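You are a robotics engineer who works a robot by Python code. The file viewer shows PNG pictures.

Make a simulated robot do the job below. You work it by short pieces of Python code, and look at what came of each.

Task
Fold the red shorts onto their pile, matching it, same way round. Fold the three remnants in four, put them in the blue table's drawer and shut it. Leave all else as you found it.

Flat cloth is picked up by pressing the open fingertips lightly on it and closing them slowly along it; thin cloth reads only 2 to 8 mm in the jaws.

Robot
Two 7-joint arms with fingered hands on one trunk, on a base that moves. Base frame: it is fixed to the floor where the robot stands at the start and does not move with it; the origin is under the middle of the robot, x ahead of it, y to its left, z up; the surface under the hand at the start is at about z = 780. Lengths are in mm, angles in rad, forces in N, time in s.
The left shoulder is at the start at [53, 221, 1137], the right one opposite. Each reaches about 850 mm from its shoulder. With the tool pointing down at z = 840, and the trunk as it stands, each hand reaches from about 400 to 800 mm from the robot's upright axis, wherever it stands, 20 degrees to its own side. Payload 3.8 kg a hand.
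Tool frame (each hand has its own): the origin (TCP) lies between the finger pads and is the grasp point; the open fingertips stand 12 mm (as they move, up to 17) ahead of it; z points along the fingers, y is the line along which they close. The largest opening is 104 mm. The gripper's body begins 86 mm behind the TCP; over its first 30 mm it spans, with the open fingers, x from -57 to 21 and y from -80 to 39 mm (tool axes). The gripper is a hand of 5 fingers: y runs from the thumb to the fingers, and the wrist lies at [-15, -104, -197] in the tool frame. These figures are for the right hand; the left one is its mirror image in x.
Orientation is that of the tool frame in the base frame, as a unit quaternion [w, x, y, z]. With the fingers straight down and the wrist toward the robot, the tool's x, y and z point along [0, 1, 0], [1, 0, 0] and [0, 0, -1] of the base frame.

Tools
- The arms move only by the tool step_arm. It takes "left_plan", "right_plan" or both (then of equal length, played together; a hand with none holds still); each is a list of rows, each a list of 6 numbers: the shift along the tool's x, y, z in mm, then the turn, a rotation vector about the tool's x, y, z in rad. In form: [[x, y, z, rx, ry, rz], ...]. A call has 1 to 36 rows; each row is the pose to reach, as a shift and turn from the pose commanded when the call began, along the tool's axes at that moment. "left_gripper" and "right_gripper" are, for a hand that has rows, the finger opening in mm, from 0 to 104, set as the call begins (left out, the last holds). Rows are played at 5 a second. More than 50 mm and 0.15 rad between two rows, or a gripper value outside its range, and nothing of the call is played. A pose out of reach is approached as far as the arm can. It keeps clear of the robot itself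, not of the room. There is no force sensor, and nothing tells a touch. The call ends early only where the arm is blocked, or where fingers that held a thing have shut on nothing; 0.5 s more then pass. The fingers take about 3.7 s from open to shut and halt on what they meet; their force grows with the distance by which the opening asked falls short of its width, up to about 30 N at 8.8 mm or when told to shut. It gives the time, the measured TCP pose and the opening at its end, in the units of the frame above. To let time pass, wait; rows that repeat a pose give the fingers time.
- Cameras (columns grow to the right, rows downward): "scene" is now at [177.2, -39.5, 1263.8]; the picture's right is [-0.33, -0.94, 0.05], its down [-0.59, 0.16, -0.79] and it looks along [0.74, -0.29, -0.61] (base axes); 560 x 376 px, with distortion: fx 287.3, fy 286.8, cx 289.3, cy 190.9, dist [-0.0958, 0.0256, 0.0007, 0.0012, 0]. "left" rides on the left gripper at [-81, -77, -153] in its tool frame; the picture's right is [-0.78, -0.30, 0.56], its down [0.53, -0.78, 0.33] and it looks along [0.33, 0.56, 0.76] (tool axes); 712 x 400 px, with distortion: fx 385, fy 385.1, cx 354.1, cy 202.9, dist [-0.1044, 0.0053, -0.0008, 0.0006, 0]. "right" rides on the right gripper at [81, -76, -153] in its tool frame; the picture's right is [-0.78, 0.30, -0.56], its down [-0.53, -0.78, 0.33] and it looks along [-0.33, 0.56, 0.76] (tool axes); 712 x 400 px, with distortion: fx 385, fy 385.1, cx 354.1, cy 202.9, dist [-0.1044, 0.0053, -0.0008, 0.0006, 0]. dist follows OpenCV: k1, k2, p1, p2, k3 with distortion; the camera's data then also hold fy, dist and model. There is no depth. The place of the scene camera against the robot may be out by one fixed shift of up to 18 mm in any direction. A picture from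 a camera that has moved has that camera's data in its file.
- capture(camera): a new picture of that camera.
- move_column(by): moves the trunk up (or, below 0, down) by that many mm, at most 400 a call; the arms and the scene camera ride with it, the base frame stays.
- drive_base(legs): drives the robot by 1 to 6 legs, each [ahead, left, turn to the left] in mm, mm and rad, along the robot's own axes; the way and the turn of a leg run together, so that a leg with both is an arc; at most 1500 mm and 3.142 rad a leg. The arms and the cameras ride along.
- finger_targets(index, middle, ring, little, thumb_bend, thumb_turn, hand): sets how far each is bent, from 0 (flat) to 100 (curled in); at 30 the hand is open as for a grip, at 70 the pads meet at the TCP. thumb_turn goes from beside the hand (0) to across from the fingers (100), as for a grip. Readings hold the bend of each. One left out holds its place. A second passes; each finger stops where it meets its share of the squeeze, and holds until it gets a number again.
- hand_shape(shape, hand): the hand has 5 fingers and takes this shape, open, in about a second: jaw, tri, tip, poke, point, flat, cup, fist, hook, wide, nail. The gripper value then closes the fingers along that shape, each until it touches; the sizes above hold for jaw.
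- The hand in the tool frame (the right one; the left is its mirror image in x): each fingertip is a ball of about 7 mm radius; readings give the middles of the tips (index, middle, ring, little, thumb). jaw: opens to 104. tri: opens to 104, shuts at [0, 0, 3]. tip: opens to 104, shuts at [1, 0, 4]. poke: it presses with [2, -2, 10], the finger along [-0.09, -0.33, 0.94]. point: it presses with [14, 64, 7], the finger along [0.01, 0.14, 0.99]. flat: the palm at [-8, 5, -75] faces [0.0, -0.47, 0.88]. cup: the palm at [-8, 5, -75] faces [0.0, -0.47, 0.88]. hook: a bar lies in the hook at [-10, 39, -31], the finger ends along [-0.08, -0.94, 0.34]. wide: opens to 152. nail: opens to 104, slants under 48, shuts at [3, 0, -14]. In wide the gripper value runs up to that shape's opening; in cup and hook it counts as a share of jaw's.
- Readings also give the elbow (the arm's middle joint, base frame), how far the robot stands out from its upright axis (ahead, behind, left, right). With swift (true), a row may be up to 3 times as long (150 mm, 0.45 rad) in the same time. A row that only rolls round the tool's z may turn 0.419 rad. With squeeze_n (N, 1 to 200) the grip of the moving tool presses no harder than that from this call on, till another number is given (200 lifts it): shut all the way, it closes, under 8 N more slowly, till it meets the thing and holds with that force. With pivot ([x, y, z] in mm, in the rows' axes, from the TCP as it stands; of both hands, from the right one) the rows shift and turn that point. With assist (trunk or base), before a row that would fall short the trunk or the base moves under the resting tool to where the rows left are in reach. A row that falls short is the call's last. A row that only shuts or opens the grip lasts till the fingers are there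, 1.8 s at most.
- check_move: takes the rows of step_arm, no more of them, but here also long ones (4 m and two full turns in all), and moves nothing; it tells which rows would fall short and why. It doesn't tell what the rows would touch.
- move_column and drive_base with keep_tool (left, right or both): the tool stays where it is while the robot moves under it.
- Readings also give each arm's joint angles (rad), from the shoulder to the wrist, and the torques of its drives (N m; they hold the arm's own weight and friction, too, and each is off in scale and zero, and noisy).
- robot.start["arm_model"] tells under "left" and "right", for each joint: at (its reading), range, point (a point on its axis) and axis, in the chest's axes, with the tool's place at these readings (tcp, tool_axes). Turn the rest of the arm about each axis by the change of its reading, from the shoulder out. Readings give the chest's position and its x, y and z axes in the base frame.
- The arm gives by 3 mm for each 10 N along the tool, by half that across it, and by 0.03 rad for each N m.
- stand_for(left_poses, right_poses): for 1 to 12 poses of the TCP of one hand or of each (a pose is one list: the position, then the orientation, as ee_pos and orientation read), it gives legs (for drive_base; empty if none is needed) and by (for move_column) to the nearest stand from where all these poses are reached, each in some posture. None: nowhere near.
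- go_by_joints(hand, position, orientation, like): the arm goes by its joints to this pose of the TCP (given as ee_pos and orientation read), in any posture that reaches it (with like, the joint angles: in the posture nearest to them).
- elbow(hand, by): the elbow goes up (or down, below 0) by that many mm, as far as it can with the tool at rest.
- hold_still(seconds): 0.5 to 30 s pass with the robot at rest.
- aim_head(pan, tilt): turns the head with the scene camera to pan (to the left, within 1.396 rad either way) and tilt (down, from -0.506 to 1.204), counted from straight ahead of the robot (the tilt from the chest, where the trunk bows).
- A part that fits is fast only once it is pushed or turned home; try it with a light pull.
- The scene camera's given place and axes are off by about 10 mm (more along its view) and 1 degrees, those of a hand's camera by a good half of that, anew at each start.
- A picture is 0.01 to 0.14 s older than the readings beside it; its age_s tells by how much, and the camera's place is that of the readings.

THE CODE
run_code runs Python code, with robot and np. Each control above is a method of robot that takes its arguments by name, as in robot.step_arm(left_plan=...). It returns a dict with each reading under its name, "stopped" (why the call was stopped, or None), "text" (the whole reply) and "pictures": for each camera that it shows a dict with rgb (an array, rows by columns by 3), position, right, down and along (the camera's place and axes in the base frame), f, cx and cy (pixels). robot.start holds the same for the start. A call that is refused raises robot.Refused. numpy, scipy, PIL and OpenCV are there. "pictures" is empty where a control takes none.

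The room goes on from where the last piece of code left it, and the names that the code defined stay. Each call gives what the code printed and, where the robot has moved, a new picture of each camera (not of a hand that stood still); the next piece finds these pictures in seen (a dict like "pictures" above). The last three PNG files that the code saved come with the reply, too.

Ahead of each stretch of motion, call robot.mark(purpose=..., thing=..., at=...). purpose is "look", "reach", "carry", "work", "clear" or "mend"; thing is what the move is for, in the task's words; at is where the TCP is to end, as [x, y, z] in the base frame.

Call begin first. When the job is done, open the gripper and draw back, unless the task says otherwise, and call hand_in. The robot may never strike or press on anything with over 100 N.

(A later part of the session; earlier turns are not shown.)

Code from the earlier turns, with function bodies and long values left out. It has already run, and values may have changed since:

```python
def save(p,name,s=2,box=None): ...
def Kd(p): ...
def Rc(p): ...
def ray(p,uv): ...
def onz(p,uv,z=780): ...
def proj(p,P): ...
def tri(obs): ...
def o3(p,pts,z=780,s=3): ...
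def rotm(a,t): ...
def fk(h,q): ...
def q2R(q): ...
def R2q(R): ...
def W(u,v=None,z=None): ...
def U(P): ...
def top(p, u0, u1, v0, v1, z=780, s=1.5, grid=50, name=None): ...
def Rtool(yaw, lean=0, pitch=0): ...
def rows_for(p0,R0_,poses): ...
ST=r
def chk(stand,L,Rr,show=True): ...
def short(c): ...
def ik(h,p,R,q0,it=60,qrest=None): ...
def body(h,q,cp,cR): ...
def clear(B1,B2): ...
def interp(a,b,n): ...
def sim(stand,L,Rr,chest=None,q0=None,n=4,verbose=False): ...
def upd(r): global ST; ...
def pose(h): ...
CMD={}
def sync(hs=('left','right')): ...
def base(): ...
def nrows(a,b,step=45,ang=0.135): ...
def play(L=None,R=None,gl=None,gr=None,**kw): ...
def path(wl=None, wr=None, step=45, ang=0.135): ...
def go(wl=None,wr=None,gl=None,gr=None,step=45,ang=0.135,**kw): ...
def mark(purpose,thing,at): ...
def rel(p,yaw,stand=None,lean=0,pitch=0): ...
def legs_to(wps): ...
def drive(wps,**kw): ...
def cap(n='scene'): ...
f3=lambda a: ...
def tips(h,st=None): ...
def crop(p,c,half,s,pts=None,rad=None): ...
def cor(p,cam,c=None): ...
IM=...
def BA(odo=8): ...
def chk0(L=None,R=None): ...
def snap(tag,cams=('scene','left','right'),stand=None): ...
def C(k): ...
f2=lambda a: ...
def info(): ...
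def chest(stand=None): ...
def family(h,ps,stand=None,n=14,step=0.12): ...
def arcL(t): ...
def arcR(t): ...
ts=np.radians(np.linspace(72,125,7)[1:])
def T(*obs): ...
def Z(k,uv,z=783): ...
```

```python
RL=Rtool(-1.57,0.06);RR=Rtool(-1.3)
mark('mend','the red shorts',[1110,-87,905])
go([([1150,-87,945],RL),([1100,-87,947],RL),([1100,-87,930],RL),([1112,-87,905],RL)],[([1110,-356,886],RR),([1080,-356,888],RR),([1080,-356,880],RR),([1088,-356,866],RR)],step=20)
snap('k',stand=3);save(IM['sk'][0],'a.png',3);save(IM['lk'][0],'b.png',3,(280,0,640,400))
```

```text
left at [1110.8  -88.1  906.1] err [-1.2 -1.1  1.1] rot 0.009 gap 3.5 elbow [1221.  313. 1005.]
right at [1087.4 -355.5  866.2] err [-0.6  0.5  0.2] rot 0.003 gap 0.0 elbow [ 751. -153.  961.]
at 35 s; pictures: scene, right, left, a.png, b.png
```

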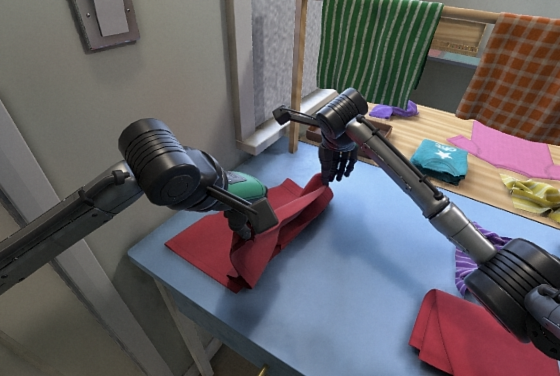

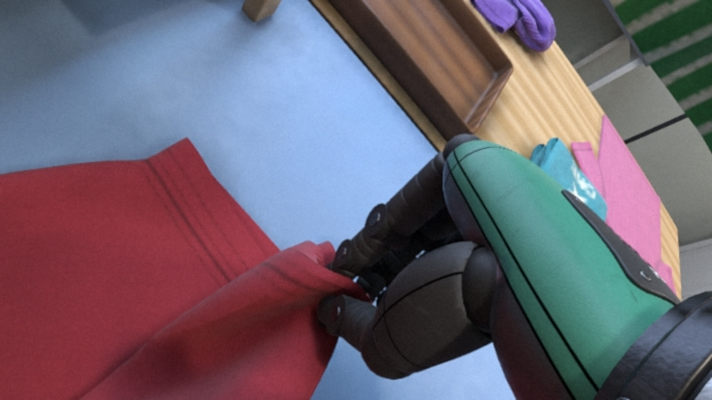

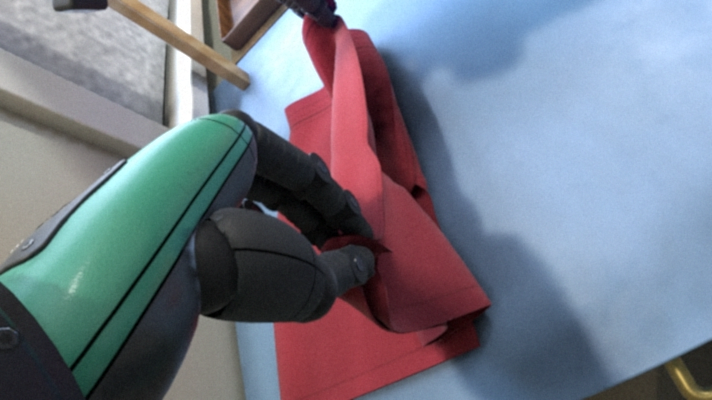

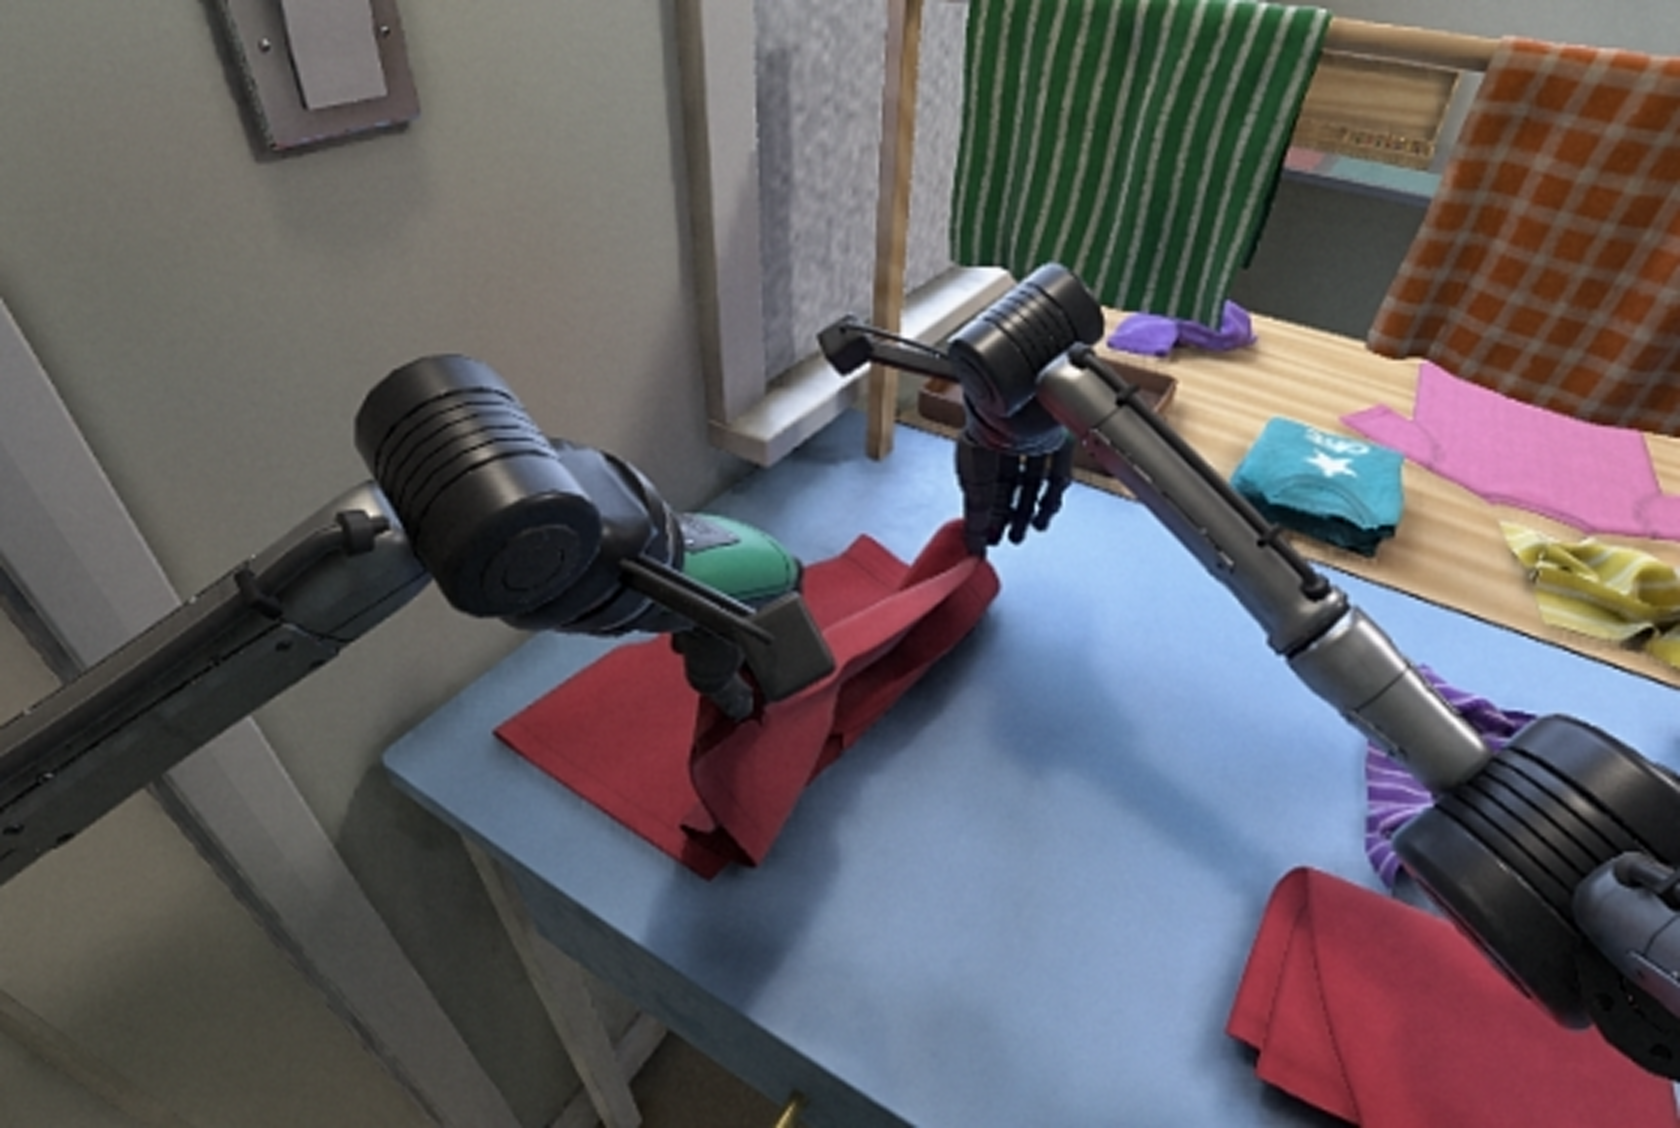

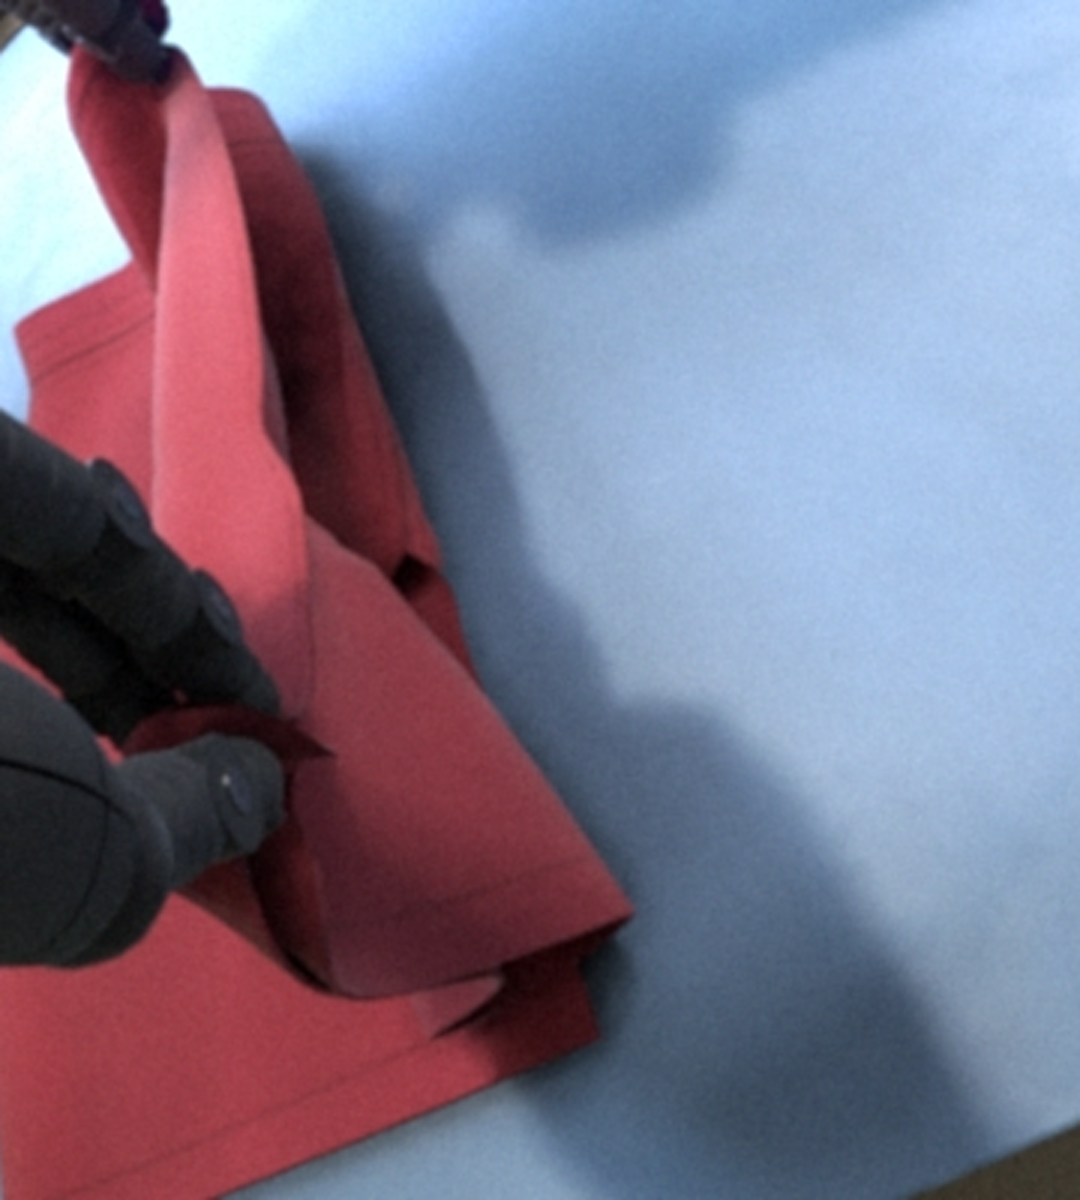

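```python
print('hang i',T(('si',f3((820,915))),('li',(470,352))))
print('tuck',T(('sk',f3((682,828))),('lk',(280+437/3,1035/3))),'crease',T(('sk',f3((755,865))),('lk',(280+632/3,915/3))))
mark('mend','the red shorts',[1078,-87,968])
go([([1105,-87,945],RL),([1078,-87,970],RL)],[([1082,-356,885],RR),([1066,-356,895],RR)],step=20)
snap('l',stand=3);save(IM['sl'][0],'a.png',4,(130,80,430,330));save(IM['ll'][0],'b.png',3,(280,0,640,400))
```

```text
hang i (array([1040. ,  -57.3,  809. ]), [0.0, 0.0])
tuck (array([1146.7,  -69. ,  793.4]), [0.3, 0.3]) crease (array([1094. ,  -72.1,  792.4]), [0.4, 0.4])
left at [1076.7  -87.8  969.9] err [-1.3 -0.8 -0.1] rot 0.009 gap 3.5 elbow [1219.  285. 1030.]
right at [1065.9 -354.2  895.5] err [-0.1  1.8  0.5] rot 0.002 gap 0.0 elbow [ 734. -162.  969.]
at 37 s; pictures: scene, right, left, a.png, b.png
```

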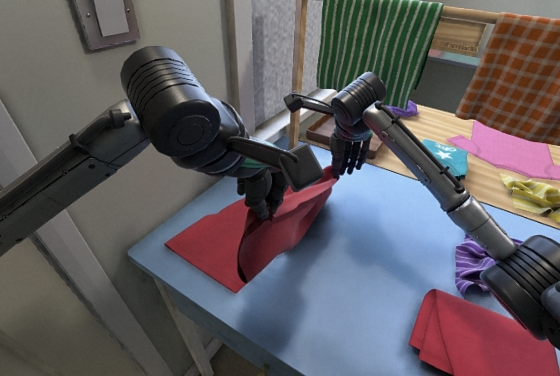

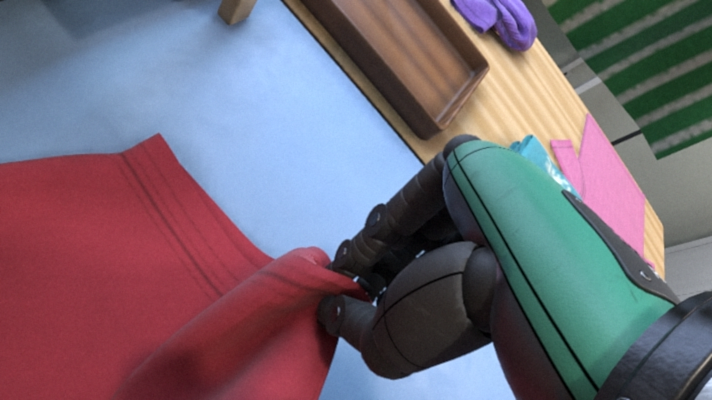

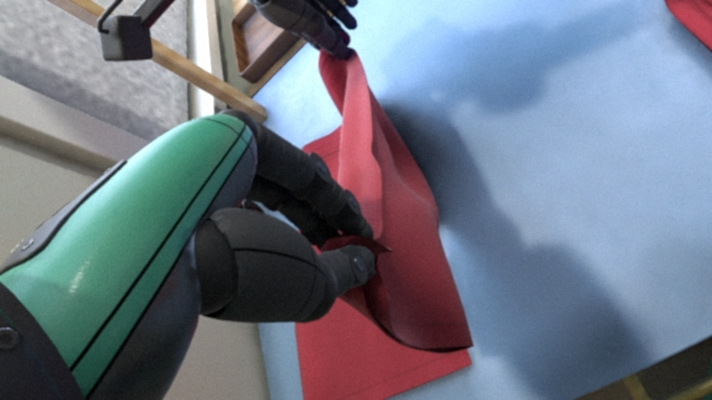

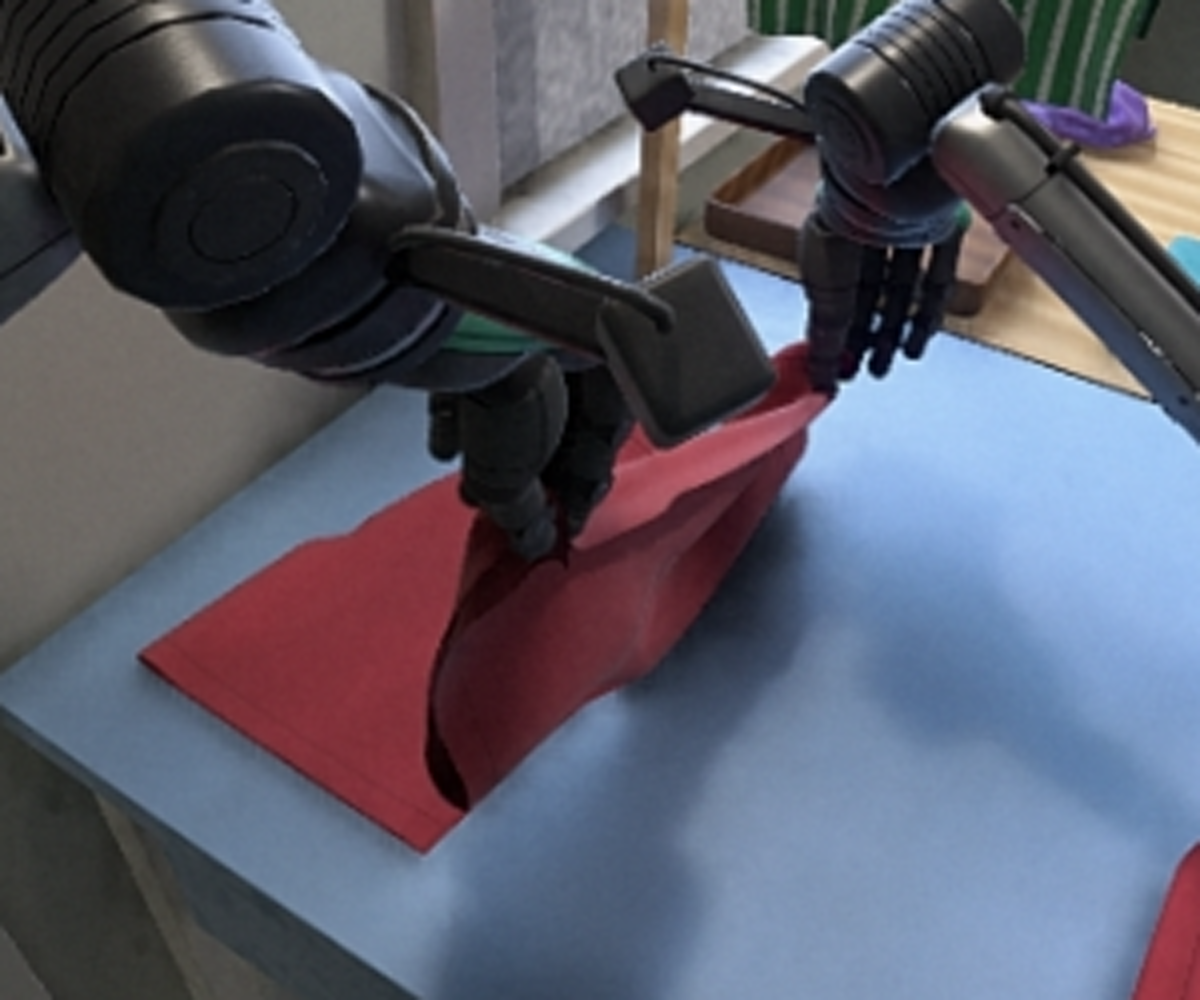

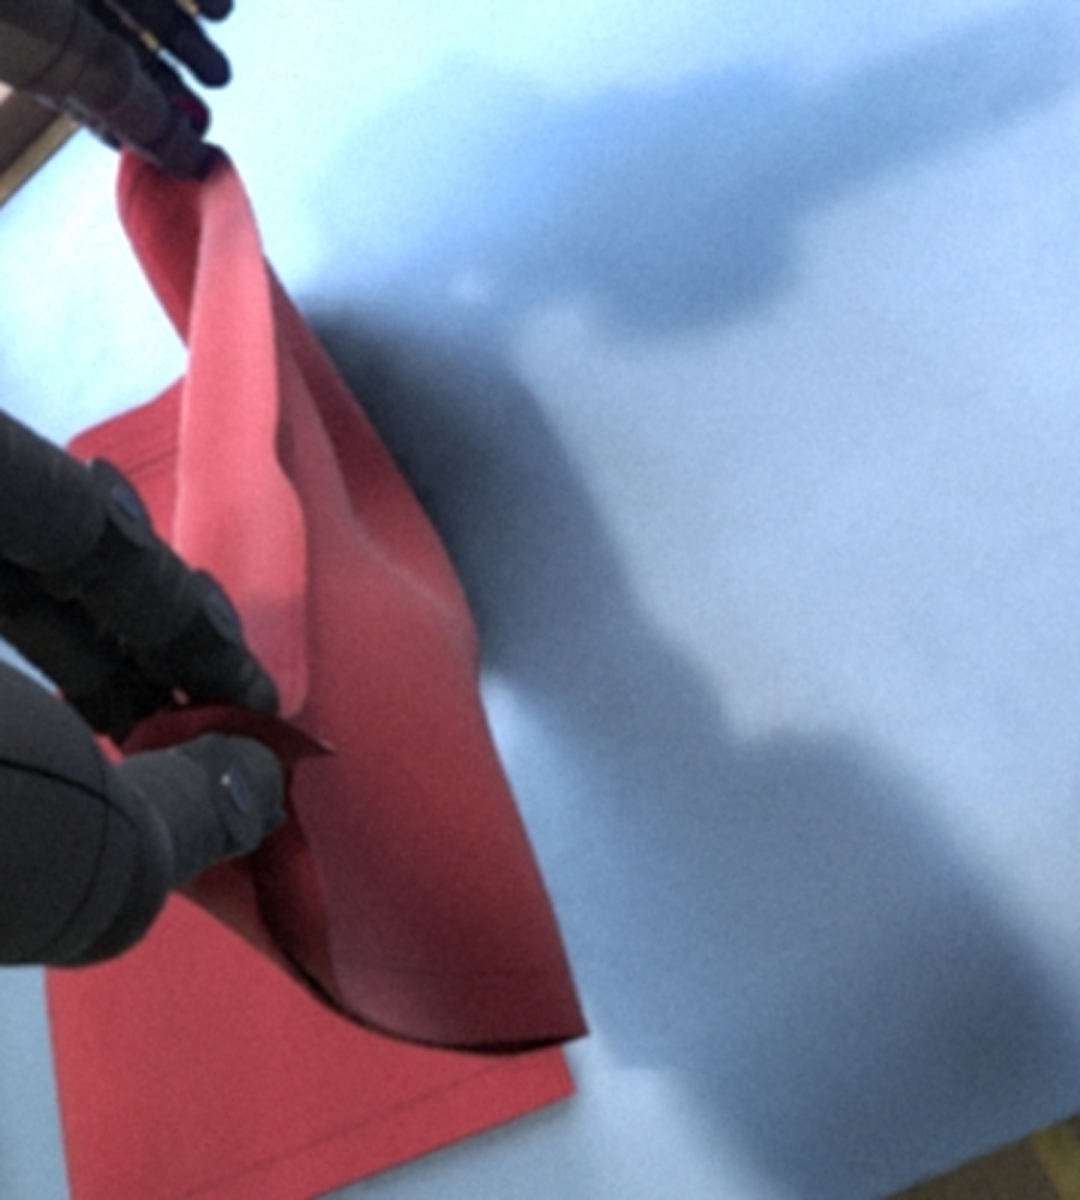

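```python
c,e=T(('sl',(130+468/4-0.4,80+810/4-0.4)),('ll',(280+588/3-0.3,1036/3-0.3)));print(c,e)
d=np.array([1114,-57,786])-c;print(d)
d=np.clip(d,[-25,-12,-60],[35,12,0])
p1=CMD['left'][0]+d;print(p1)
mark('work','the red shorts',p1+[32,0,-35])
go([(p1,RL),(p1+[14,0,-18],RL),(p1+[35,0,-36],RL)],[([1080,-354,878],RR),([1090,-354,868],RR),([1104,-354,858],RR)],step=14)
snap('m',stand=3);save(IM['sm'][0],'a.png',4,(130,80,430,330));save(IM['lm'][0],'b.png',3,(280,0,640,400))
```

```text
[1090.8  -58.3  831.3] [1.2, 1.2]
[ 23.2   1.3 -45.3]
[1101.2  -85.7  924.7]
left at [1135.1  -86.5  888.8] err [-1.1 -0.8  0.1] rot 0.011 gap 3.5 elbow [1225.  326. 1002.]
right at [1104.2 -353.1  857.6] err [ 0.2  0.9 -0.4] rot 0.003 gap 0.0 elbow [ 764. -151.  962.]
at 40 s; pictures: scene, right, left, a.png, b.png
```

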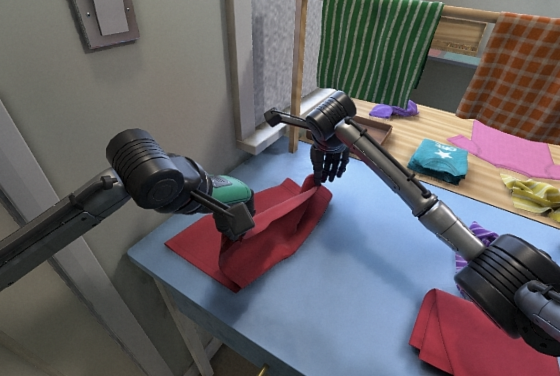

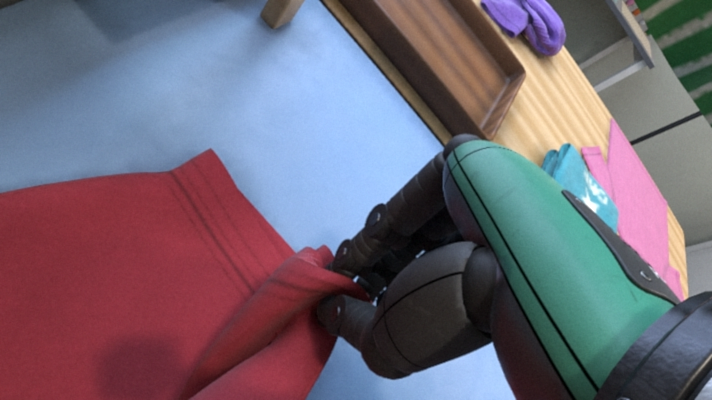

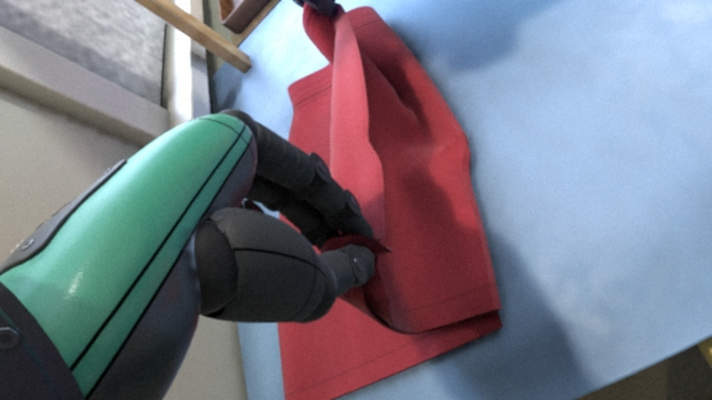

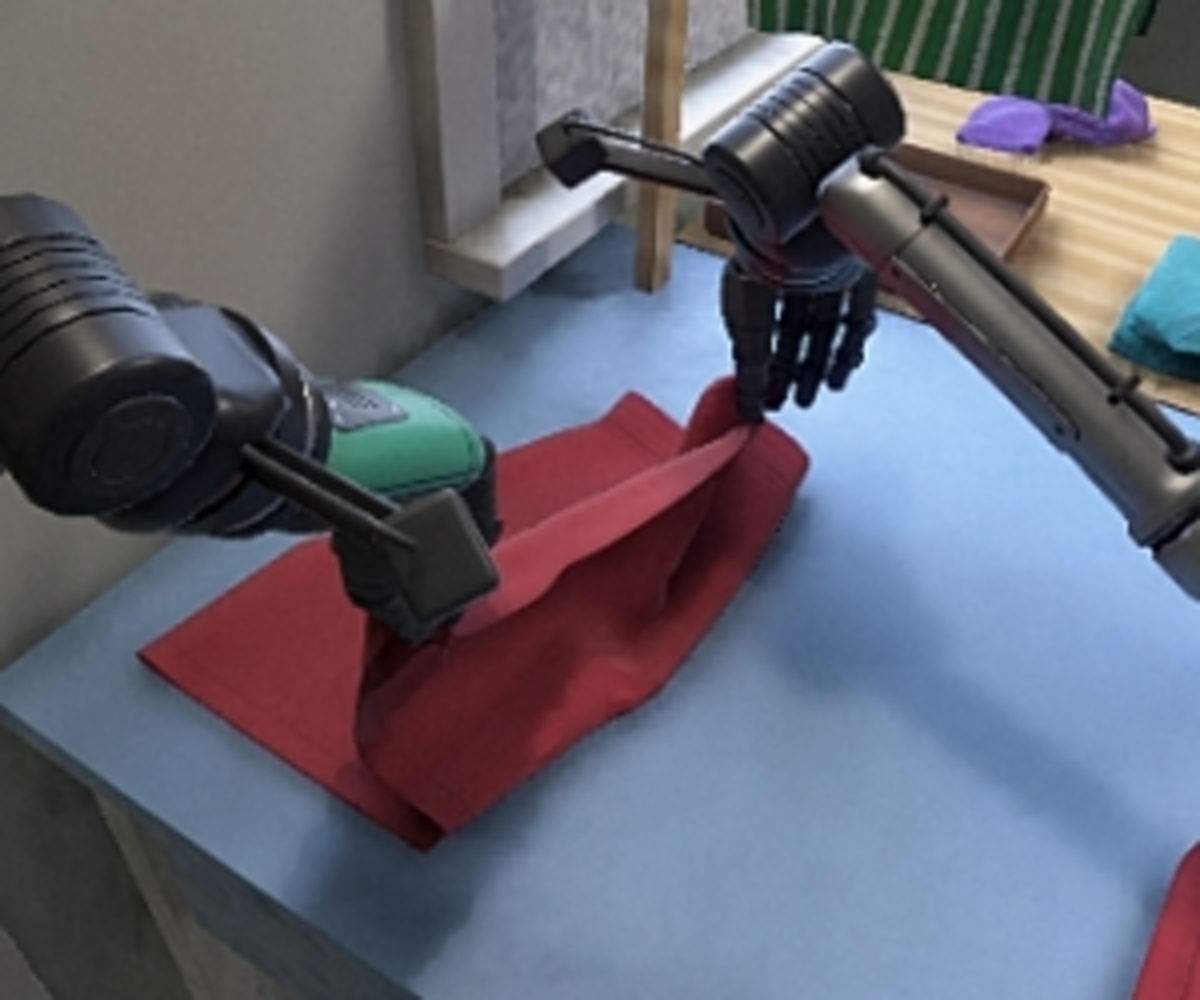

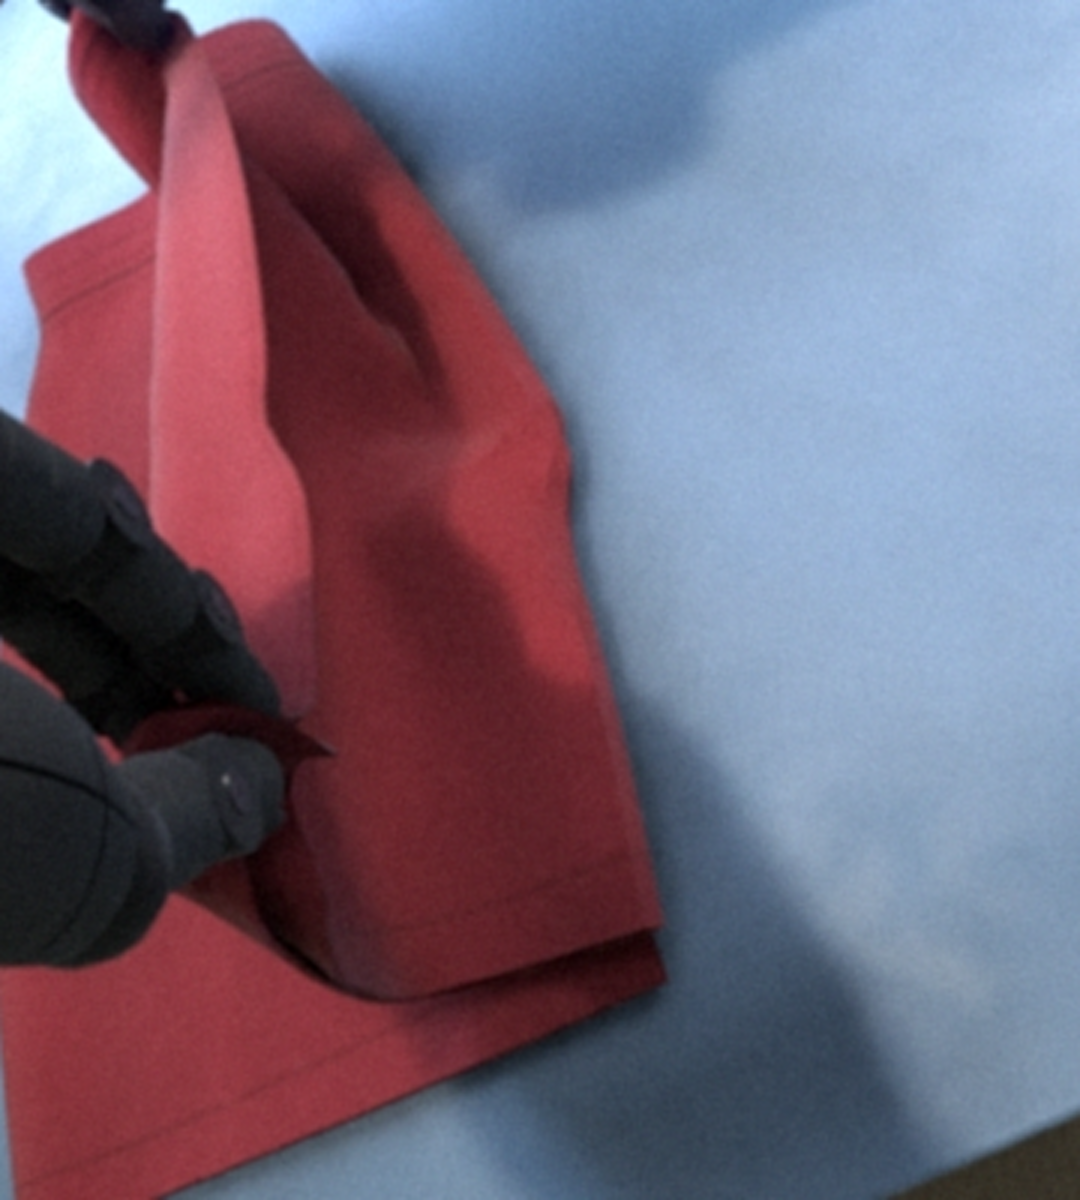

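```python
wl=[([1172,-85,868],RL),([1208,-85,850],RL),([1240,-86,833],RL),([1265,-87,820],RL)]
wr=[([1124,-354,848],Rtool(-1.3,-0.05)),([1145,-355,838],Rtool(-1.3,-0.1)),([1163,-355,828],Rtool(-1.3,-0.17)),([1178,-356,818],Rtool(-1.3,-0.22))]
print(chk0(wl,wr))
mark('work','the red shorts',wl[-1][0])
go(wl,wr,step=22)
snap('n',stand=3);save(IM['sn'][0],'a.png',4,(100,80,400,330));save(IM['ln'][0],'b.png',2);save(IM['rn'][0],'c.png',2)
```

```text
OK
left at [1260.3  -90.1  821.8] err [-4.7 -3.1  1.8] rot 0.011 gap 3.7 elbow [1227.  342.  996.]
right at [1179.6 -352.7  818.3] err [1.6 3.3 0.3] rot 0.010 gap 0.0 elbow [ 875. -119. 1005.]
at 42 s; pictures: scene, right, left, a.png, b.png, c.png
```

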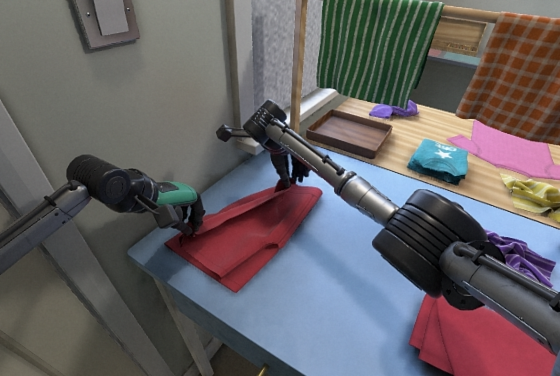

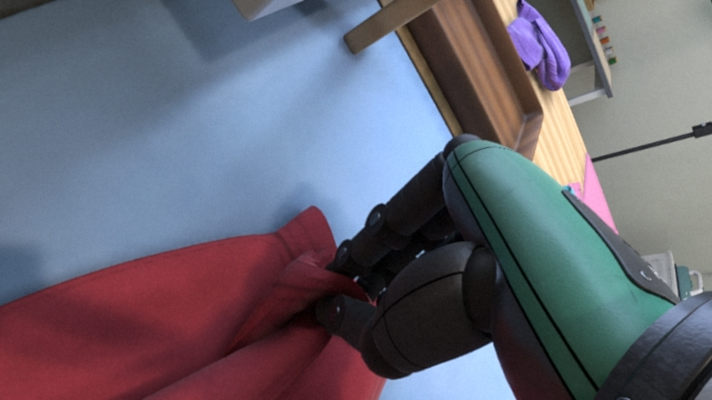

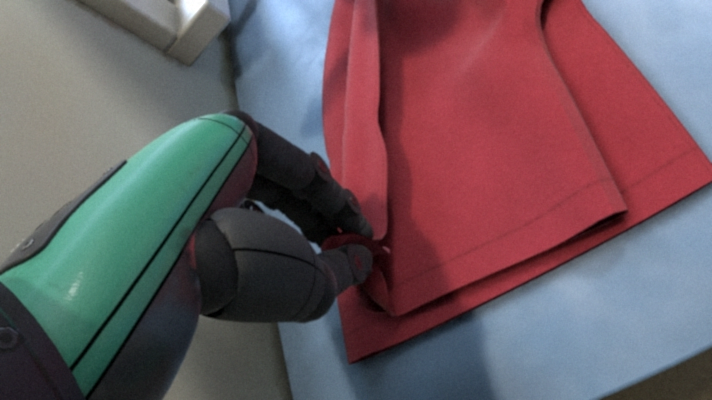

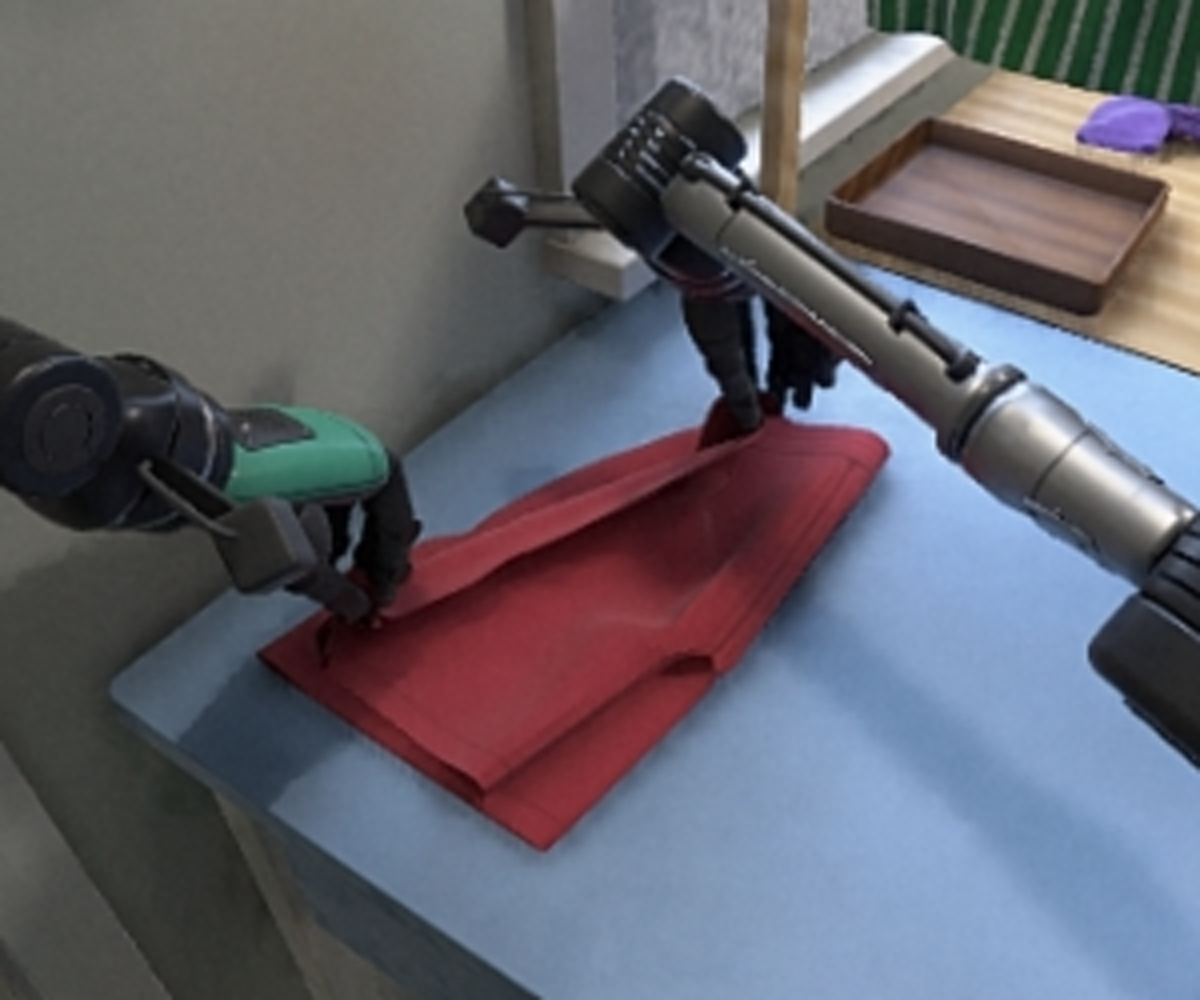

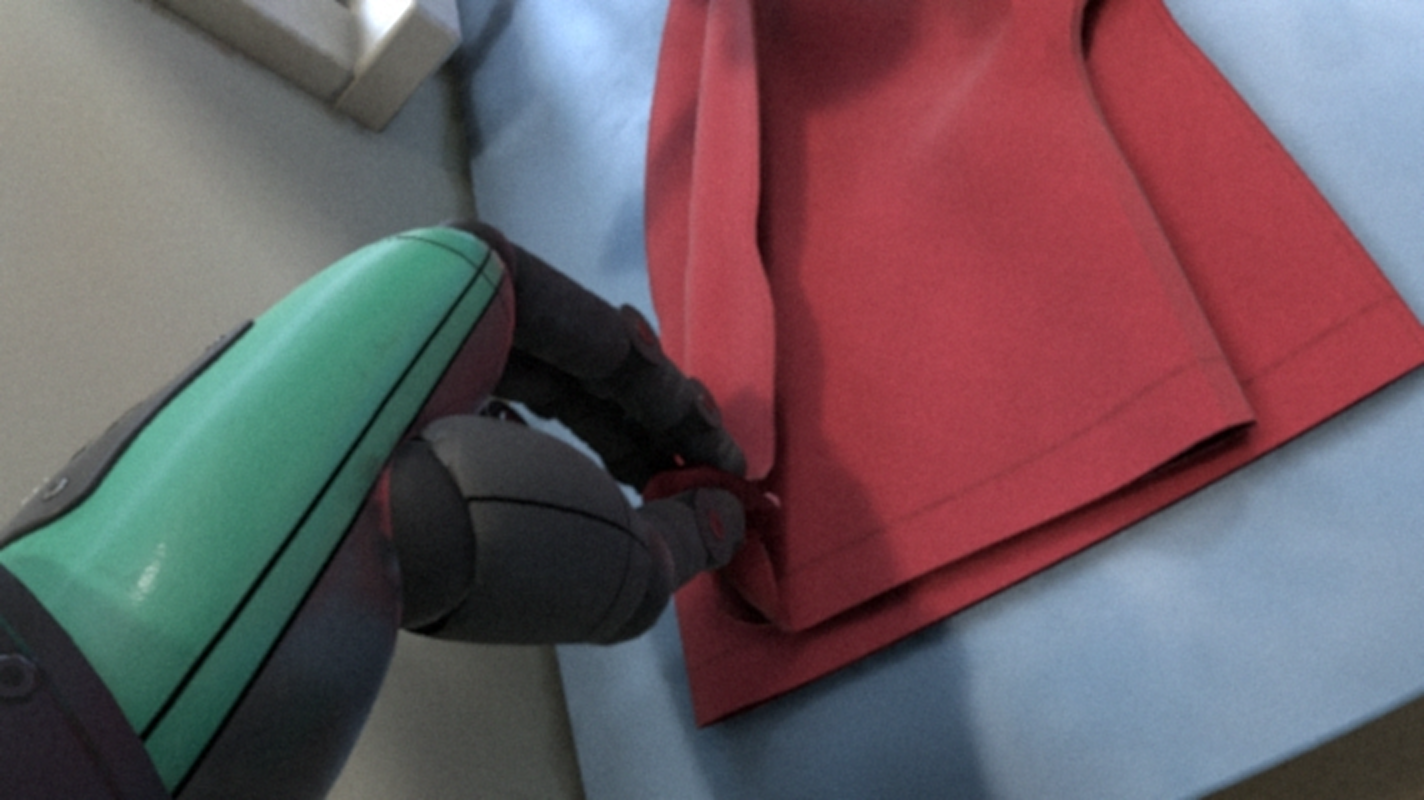

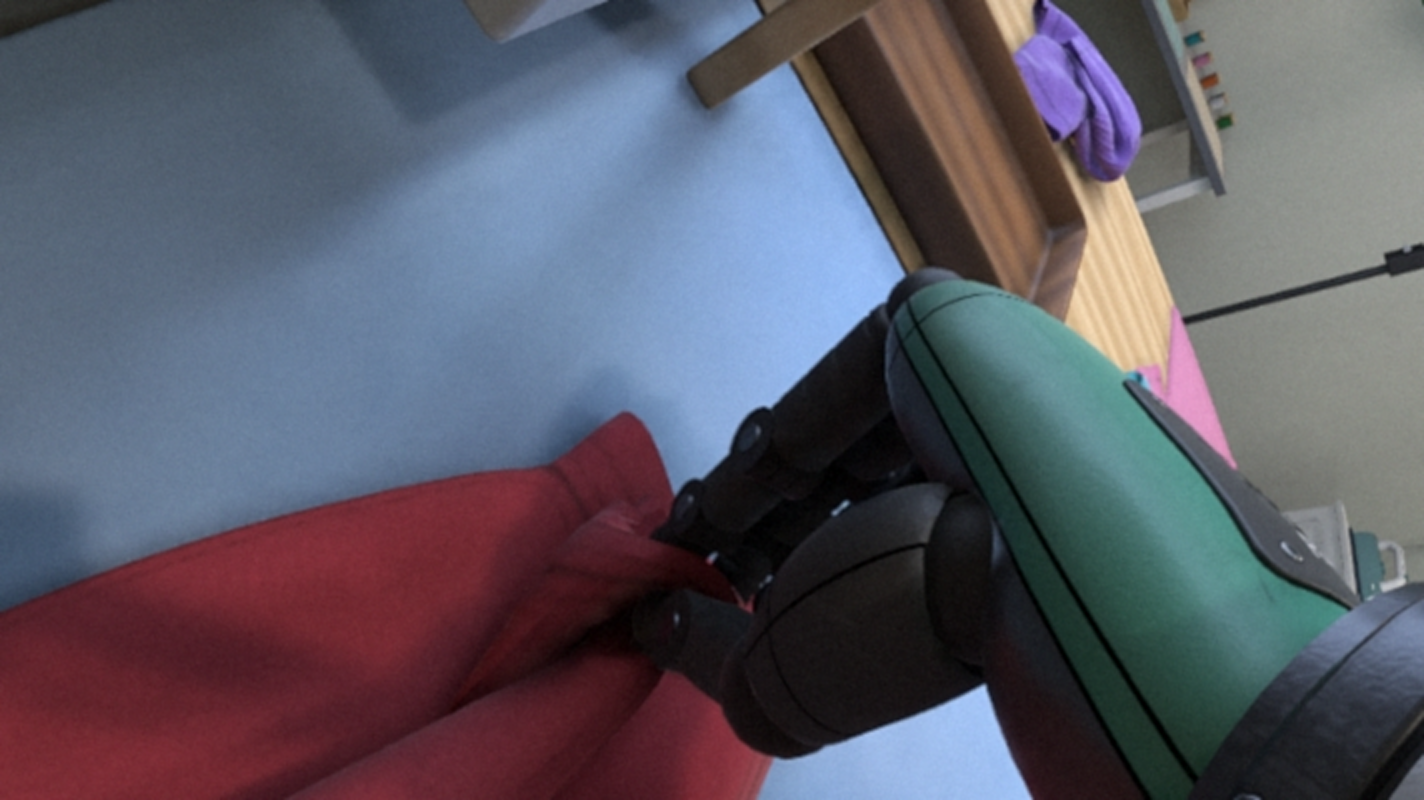

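```python
print('inner top',T(('sn',(100+483/4-0.4,80+790/4-0.4)),('ln',f2((1256,422)))))
mark('mend','the red shorts',[1198,-87,838])
wl=[([1205,-88,870],RL),([1140,-88,925],RL),([1078,-87,965],RL)]
wr=[([1140,-352,845],Rtool(-1.3,-0.2)),([1100,-352,875],Rtool(-1.3,-0.15)),([1066,-353,893],Rtool(-1.3,-0.1))]
go(wl,wr,step=28)
wl=[([1101,-84,925],RL),([1115,-83,907],RL),([1136,-83,889],RL),([1160,-84,870],RL),([1180,-85,853],RL),([1197,-86,838],RL)]
wr=[([1080,-350,878],Rtool(-1.3,-0.1)),([1090,-349,868],Rtool(-1.3,-0.12)),([1102,-349,858],Rtool(-1.3,-0.15)),([1115,-349,848],Rtool(-1.3,-0.2)),([1127,-350,839],Rtool(-1.3,-0.25)),([1138,-350,830],Rtool(-1.3,-0.3))]
mark('work','the red shorts',[1197,-86,838])
go(wl,wr,step=16)
snap('o',stand=3);save(IM['so'][0],'a.png',4,(100,80,400,330));save(IM['lo'][0],'b.png',2)
```

```text
inner top (array([1155.1,  -60.2,  791.3]), [0.4, 0.4])
left at [1076.7  -87.6  965.3] err [-1.3 -0.6  0.3] rot 0.002 gap 3.2 elbow [1219.  285. 1032.]
right at [1065.4 -352.1  893.3] err [-0.6  0.9  0.3] rot 0.003 gap 0.0 elbow [ 748. -162.  973.]
left at [1195.9  -86.7  838.8] err [-1.1 -0.7  0.8] rot 0.007 gap 3.2 elbow [1226.  345.  995.]
right at [1138.4 -348.5  830.8] err [0.4 1.5 0.8] rot 0.002 gap 0.0 elbow [ 842. -133.  989.]
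at 47 s; pictures: scene, right, left, a.png, b.png
```

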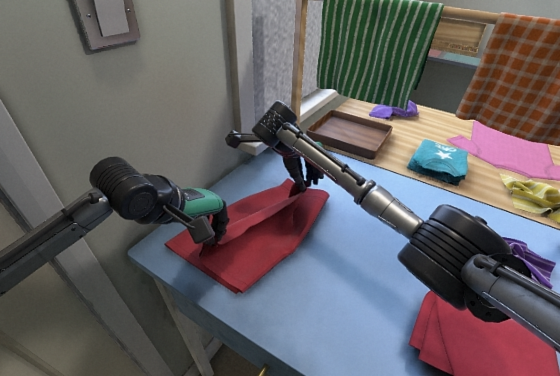

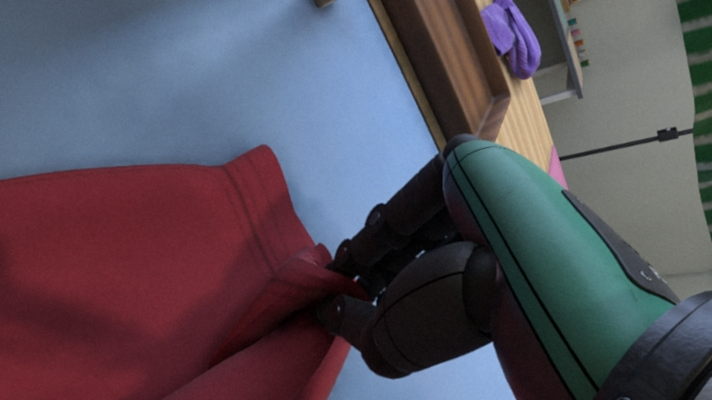

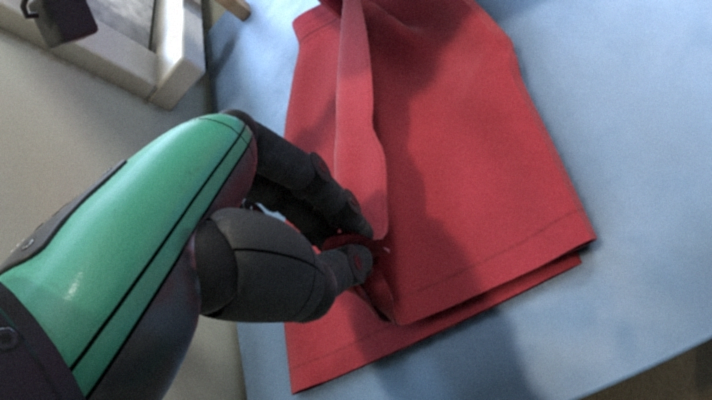

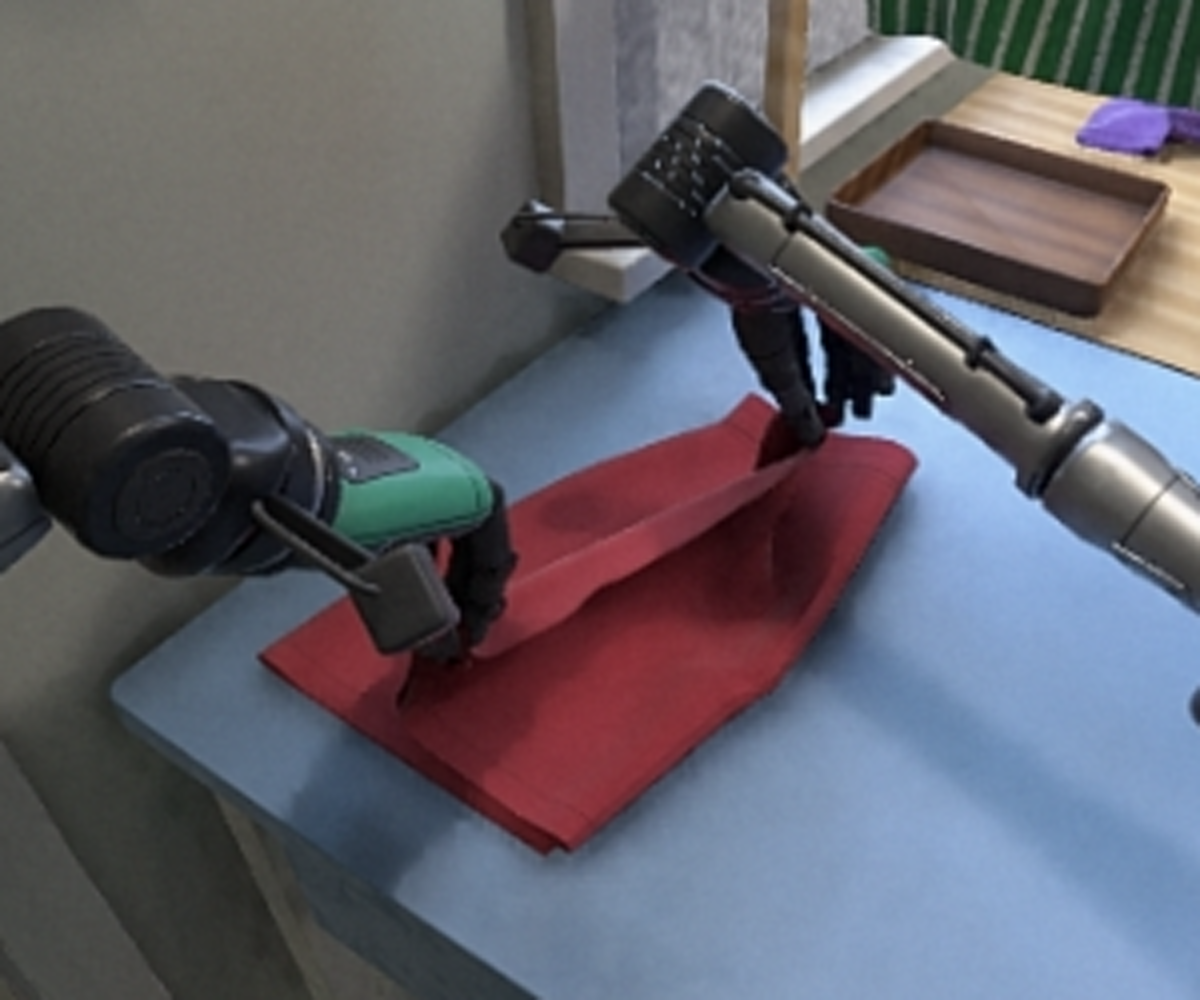

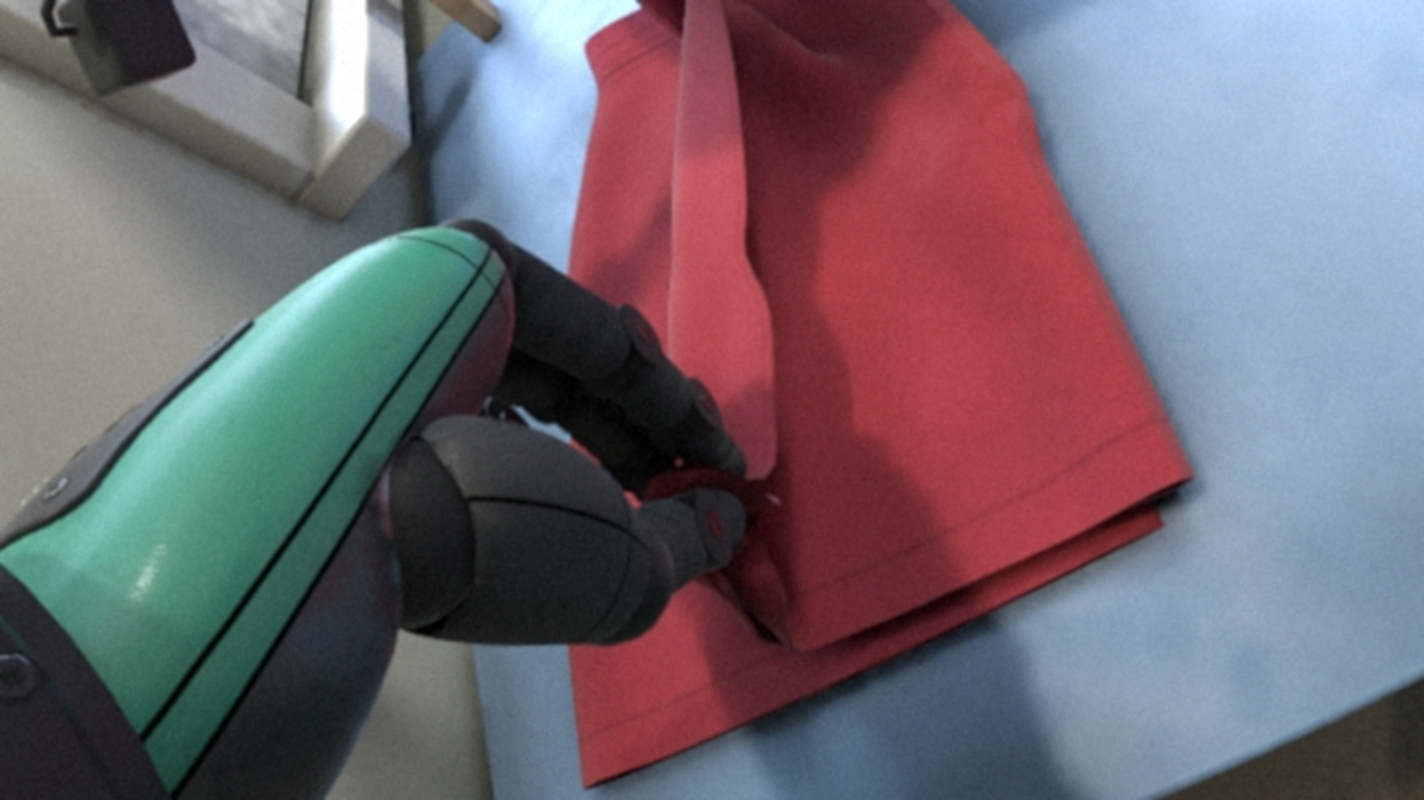

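```python
RR=Rtool(-1.3,-0.3)
go([([1209,-82,834],RL)],[([1146,-346,827],RR)],step=8)
mark('clear','the red shorts',[1245,-82,900])
L=[([1209,-82,834],RL)]*5+[([1214,-82,840],RL),([1222,-82,850],RL),([1232,-82,864],RL),([1240,-82,882],RL),([1242,-82,905],RL)]
Rr=[([1146,-346,827],RR)]*5+[([1150,-346,833],RR),([1156,-346,843],RR),([1163,-346,857],Rtool(-1.3,-0.25)),([1167,-346,875],Rtool(-1.3,-0.17)),([1167,-346,895],Rtool(-1.3,-0.08))]
play(L,Rr,gl=50,gr=50)
snap('p',stand=3);save(IM['sp'][0],'a.png',4,(100,80,400,330));save(IM['lp'][0],'b.png',2);save(IM['rp'][0],'c.png',2)
```

```text
left at [1207.6  -83.3  834.6] err [-1.4 -1.3  0.6] rot 0.007 gap 3.2 elbow [1228.  349.  995.]
right at [1146.1 -344.4  827.4] err [0.1 1.6 0.4] rot 0.001 gap 0.0 elbow [ 849. -129.  990.]
left at [1240.8  -82.   905.6] err [-1.2  0.   0.6] rot 0.003 gap 49.8 elbow [1241.  343. 1026.]
right at [1166.  -346.   895.4] err [-1.  -0.   0.4] rot 0.004 gap 50.6 elbow [ 839. -143. 1002.]
at 52 s; pictures: scene, right, left, a.png, b.png, c.png
```

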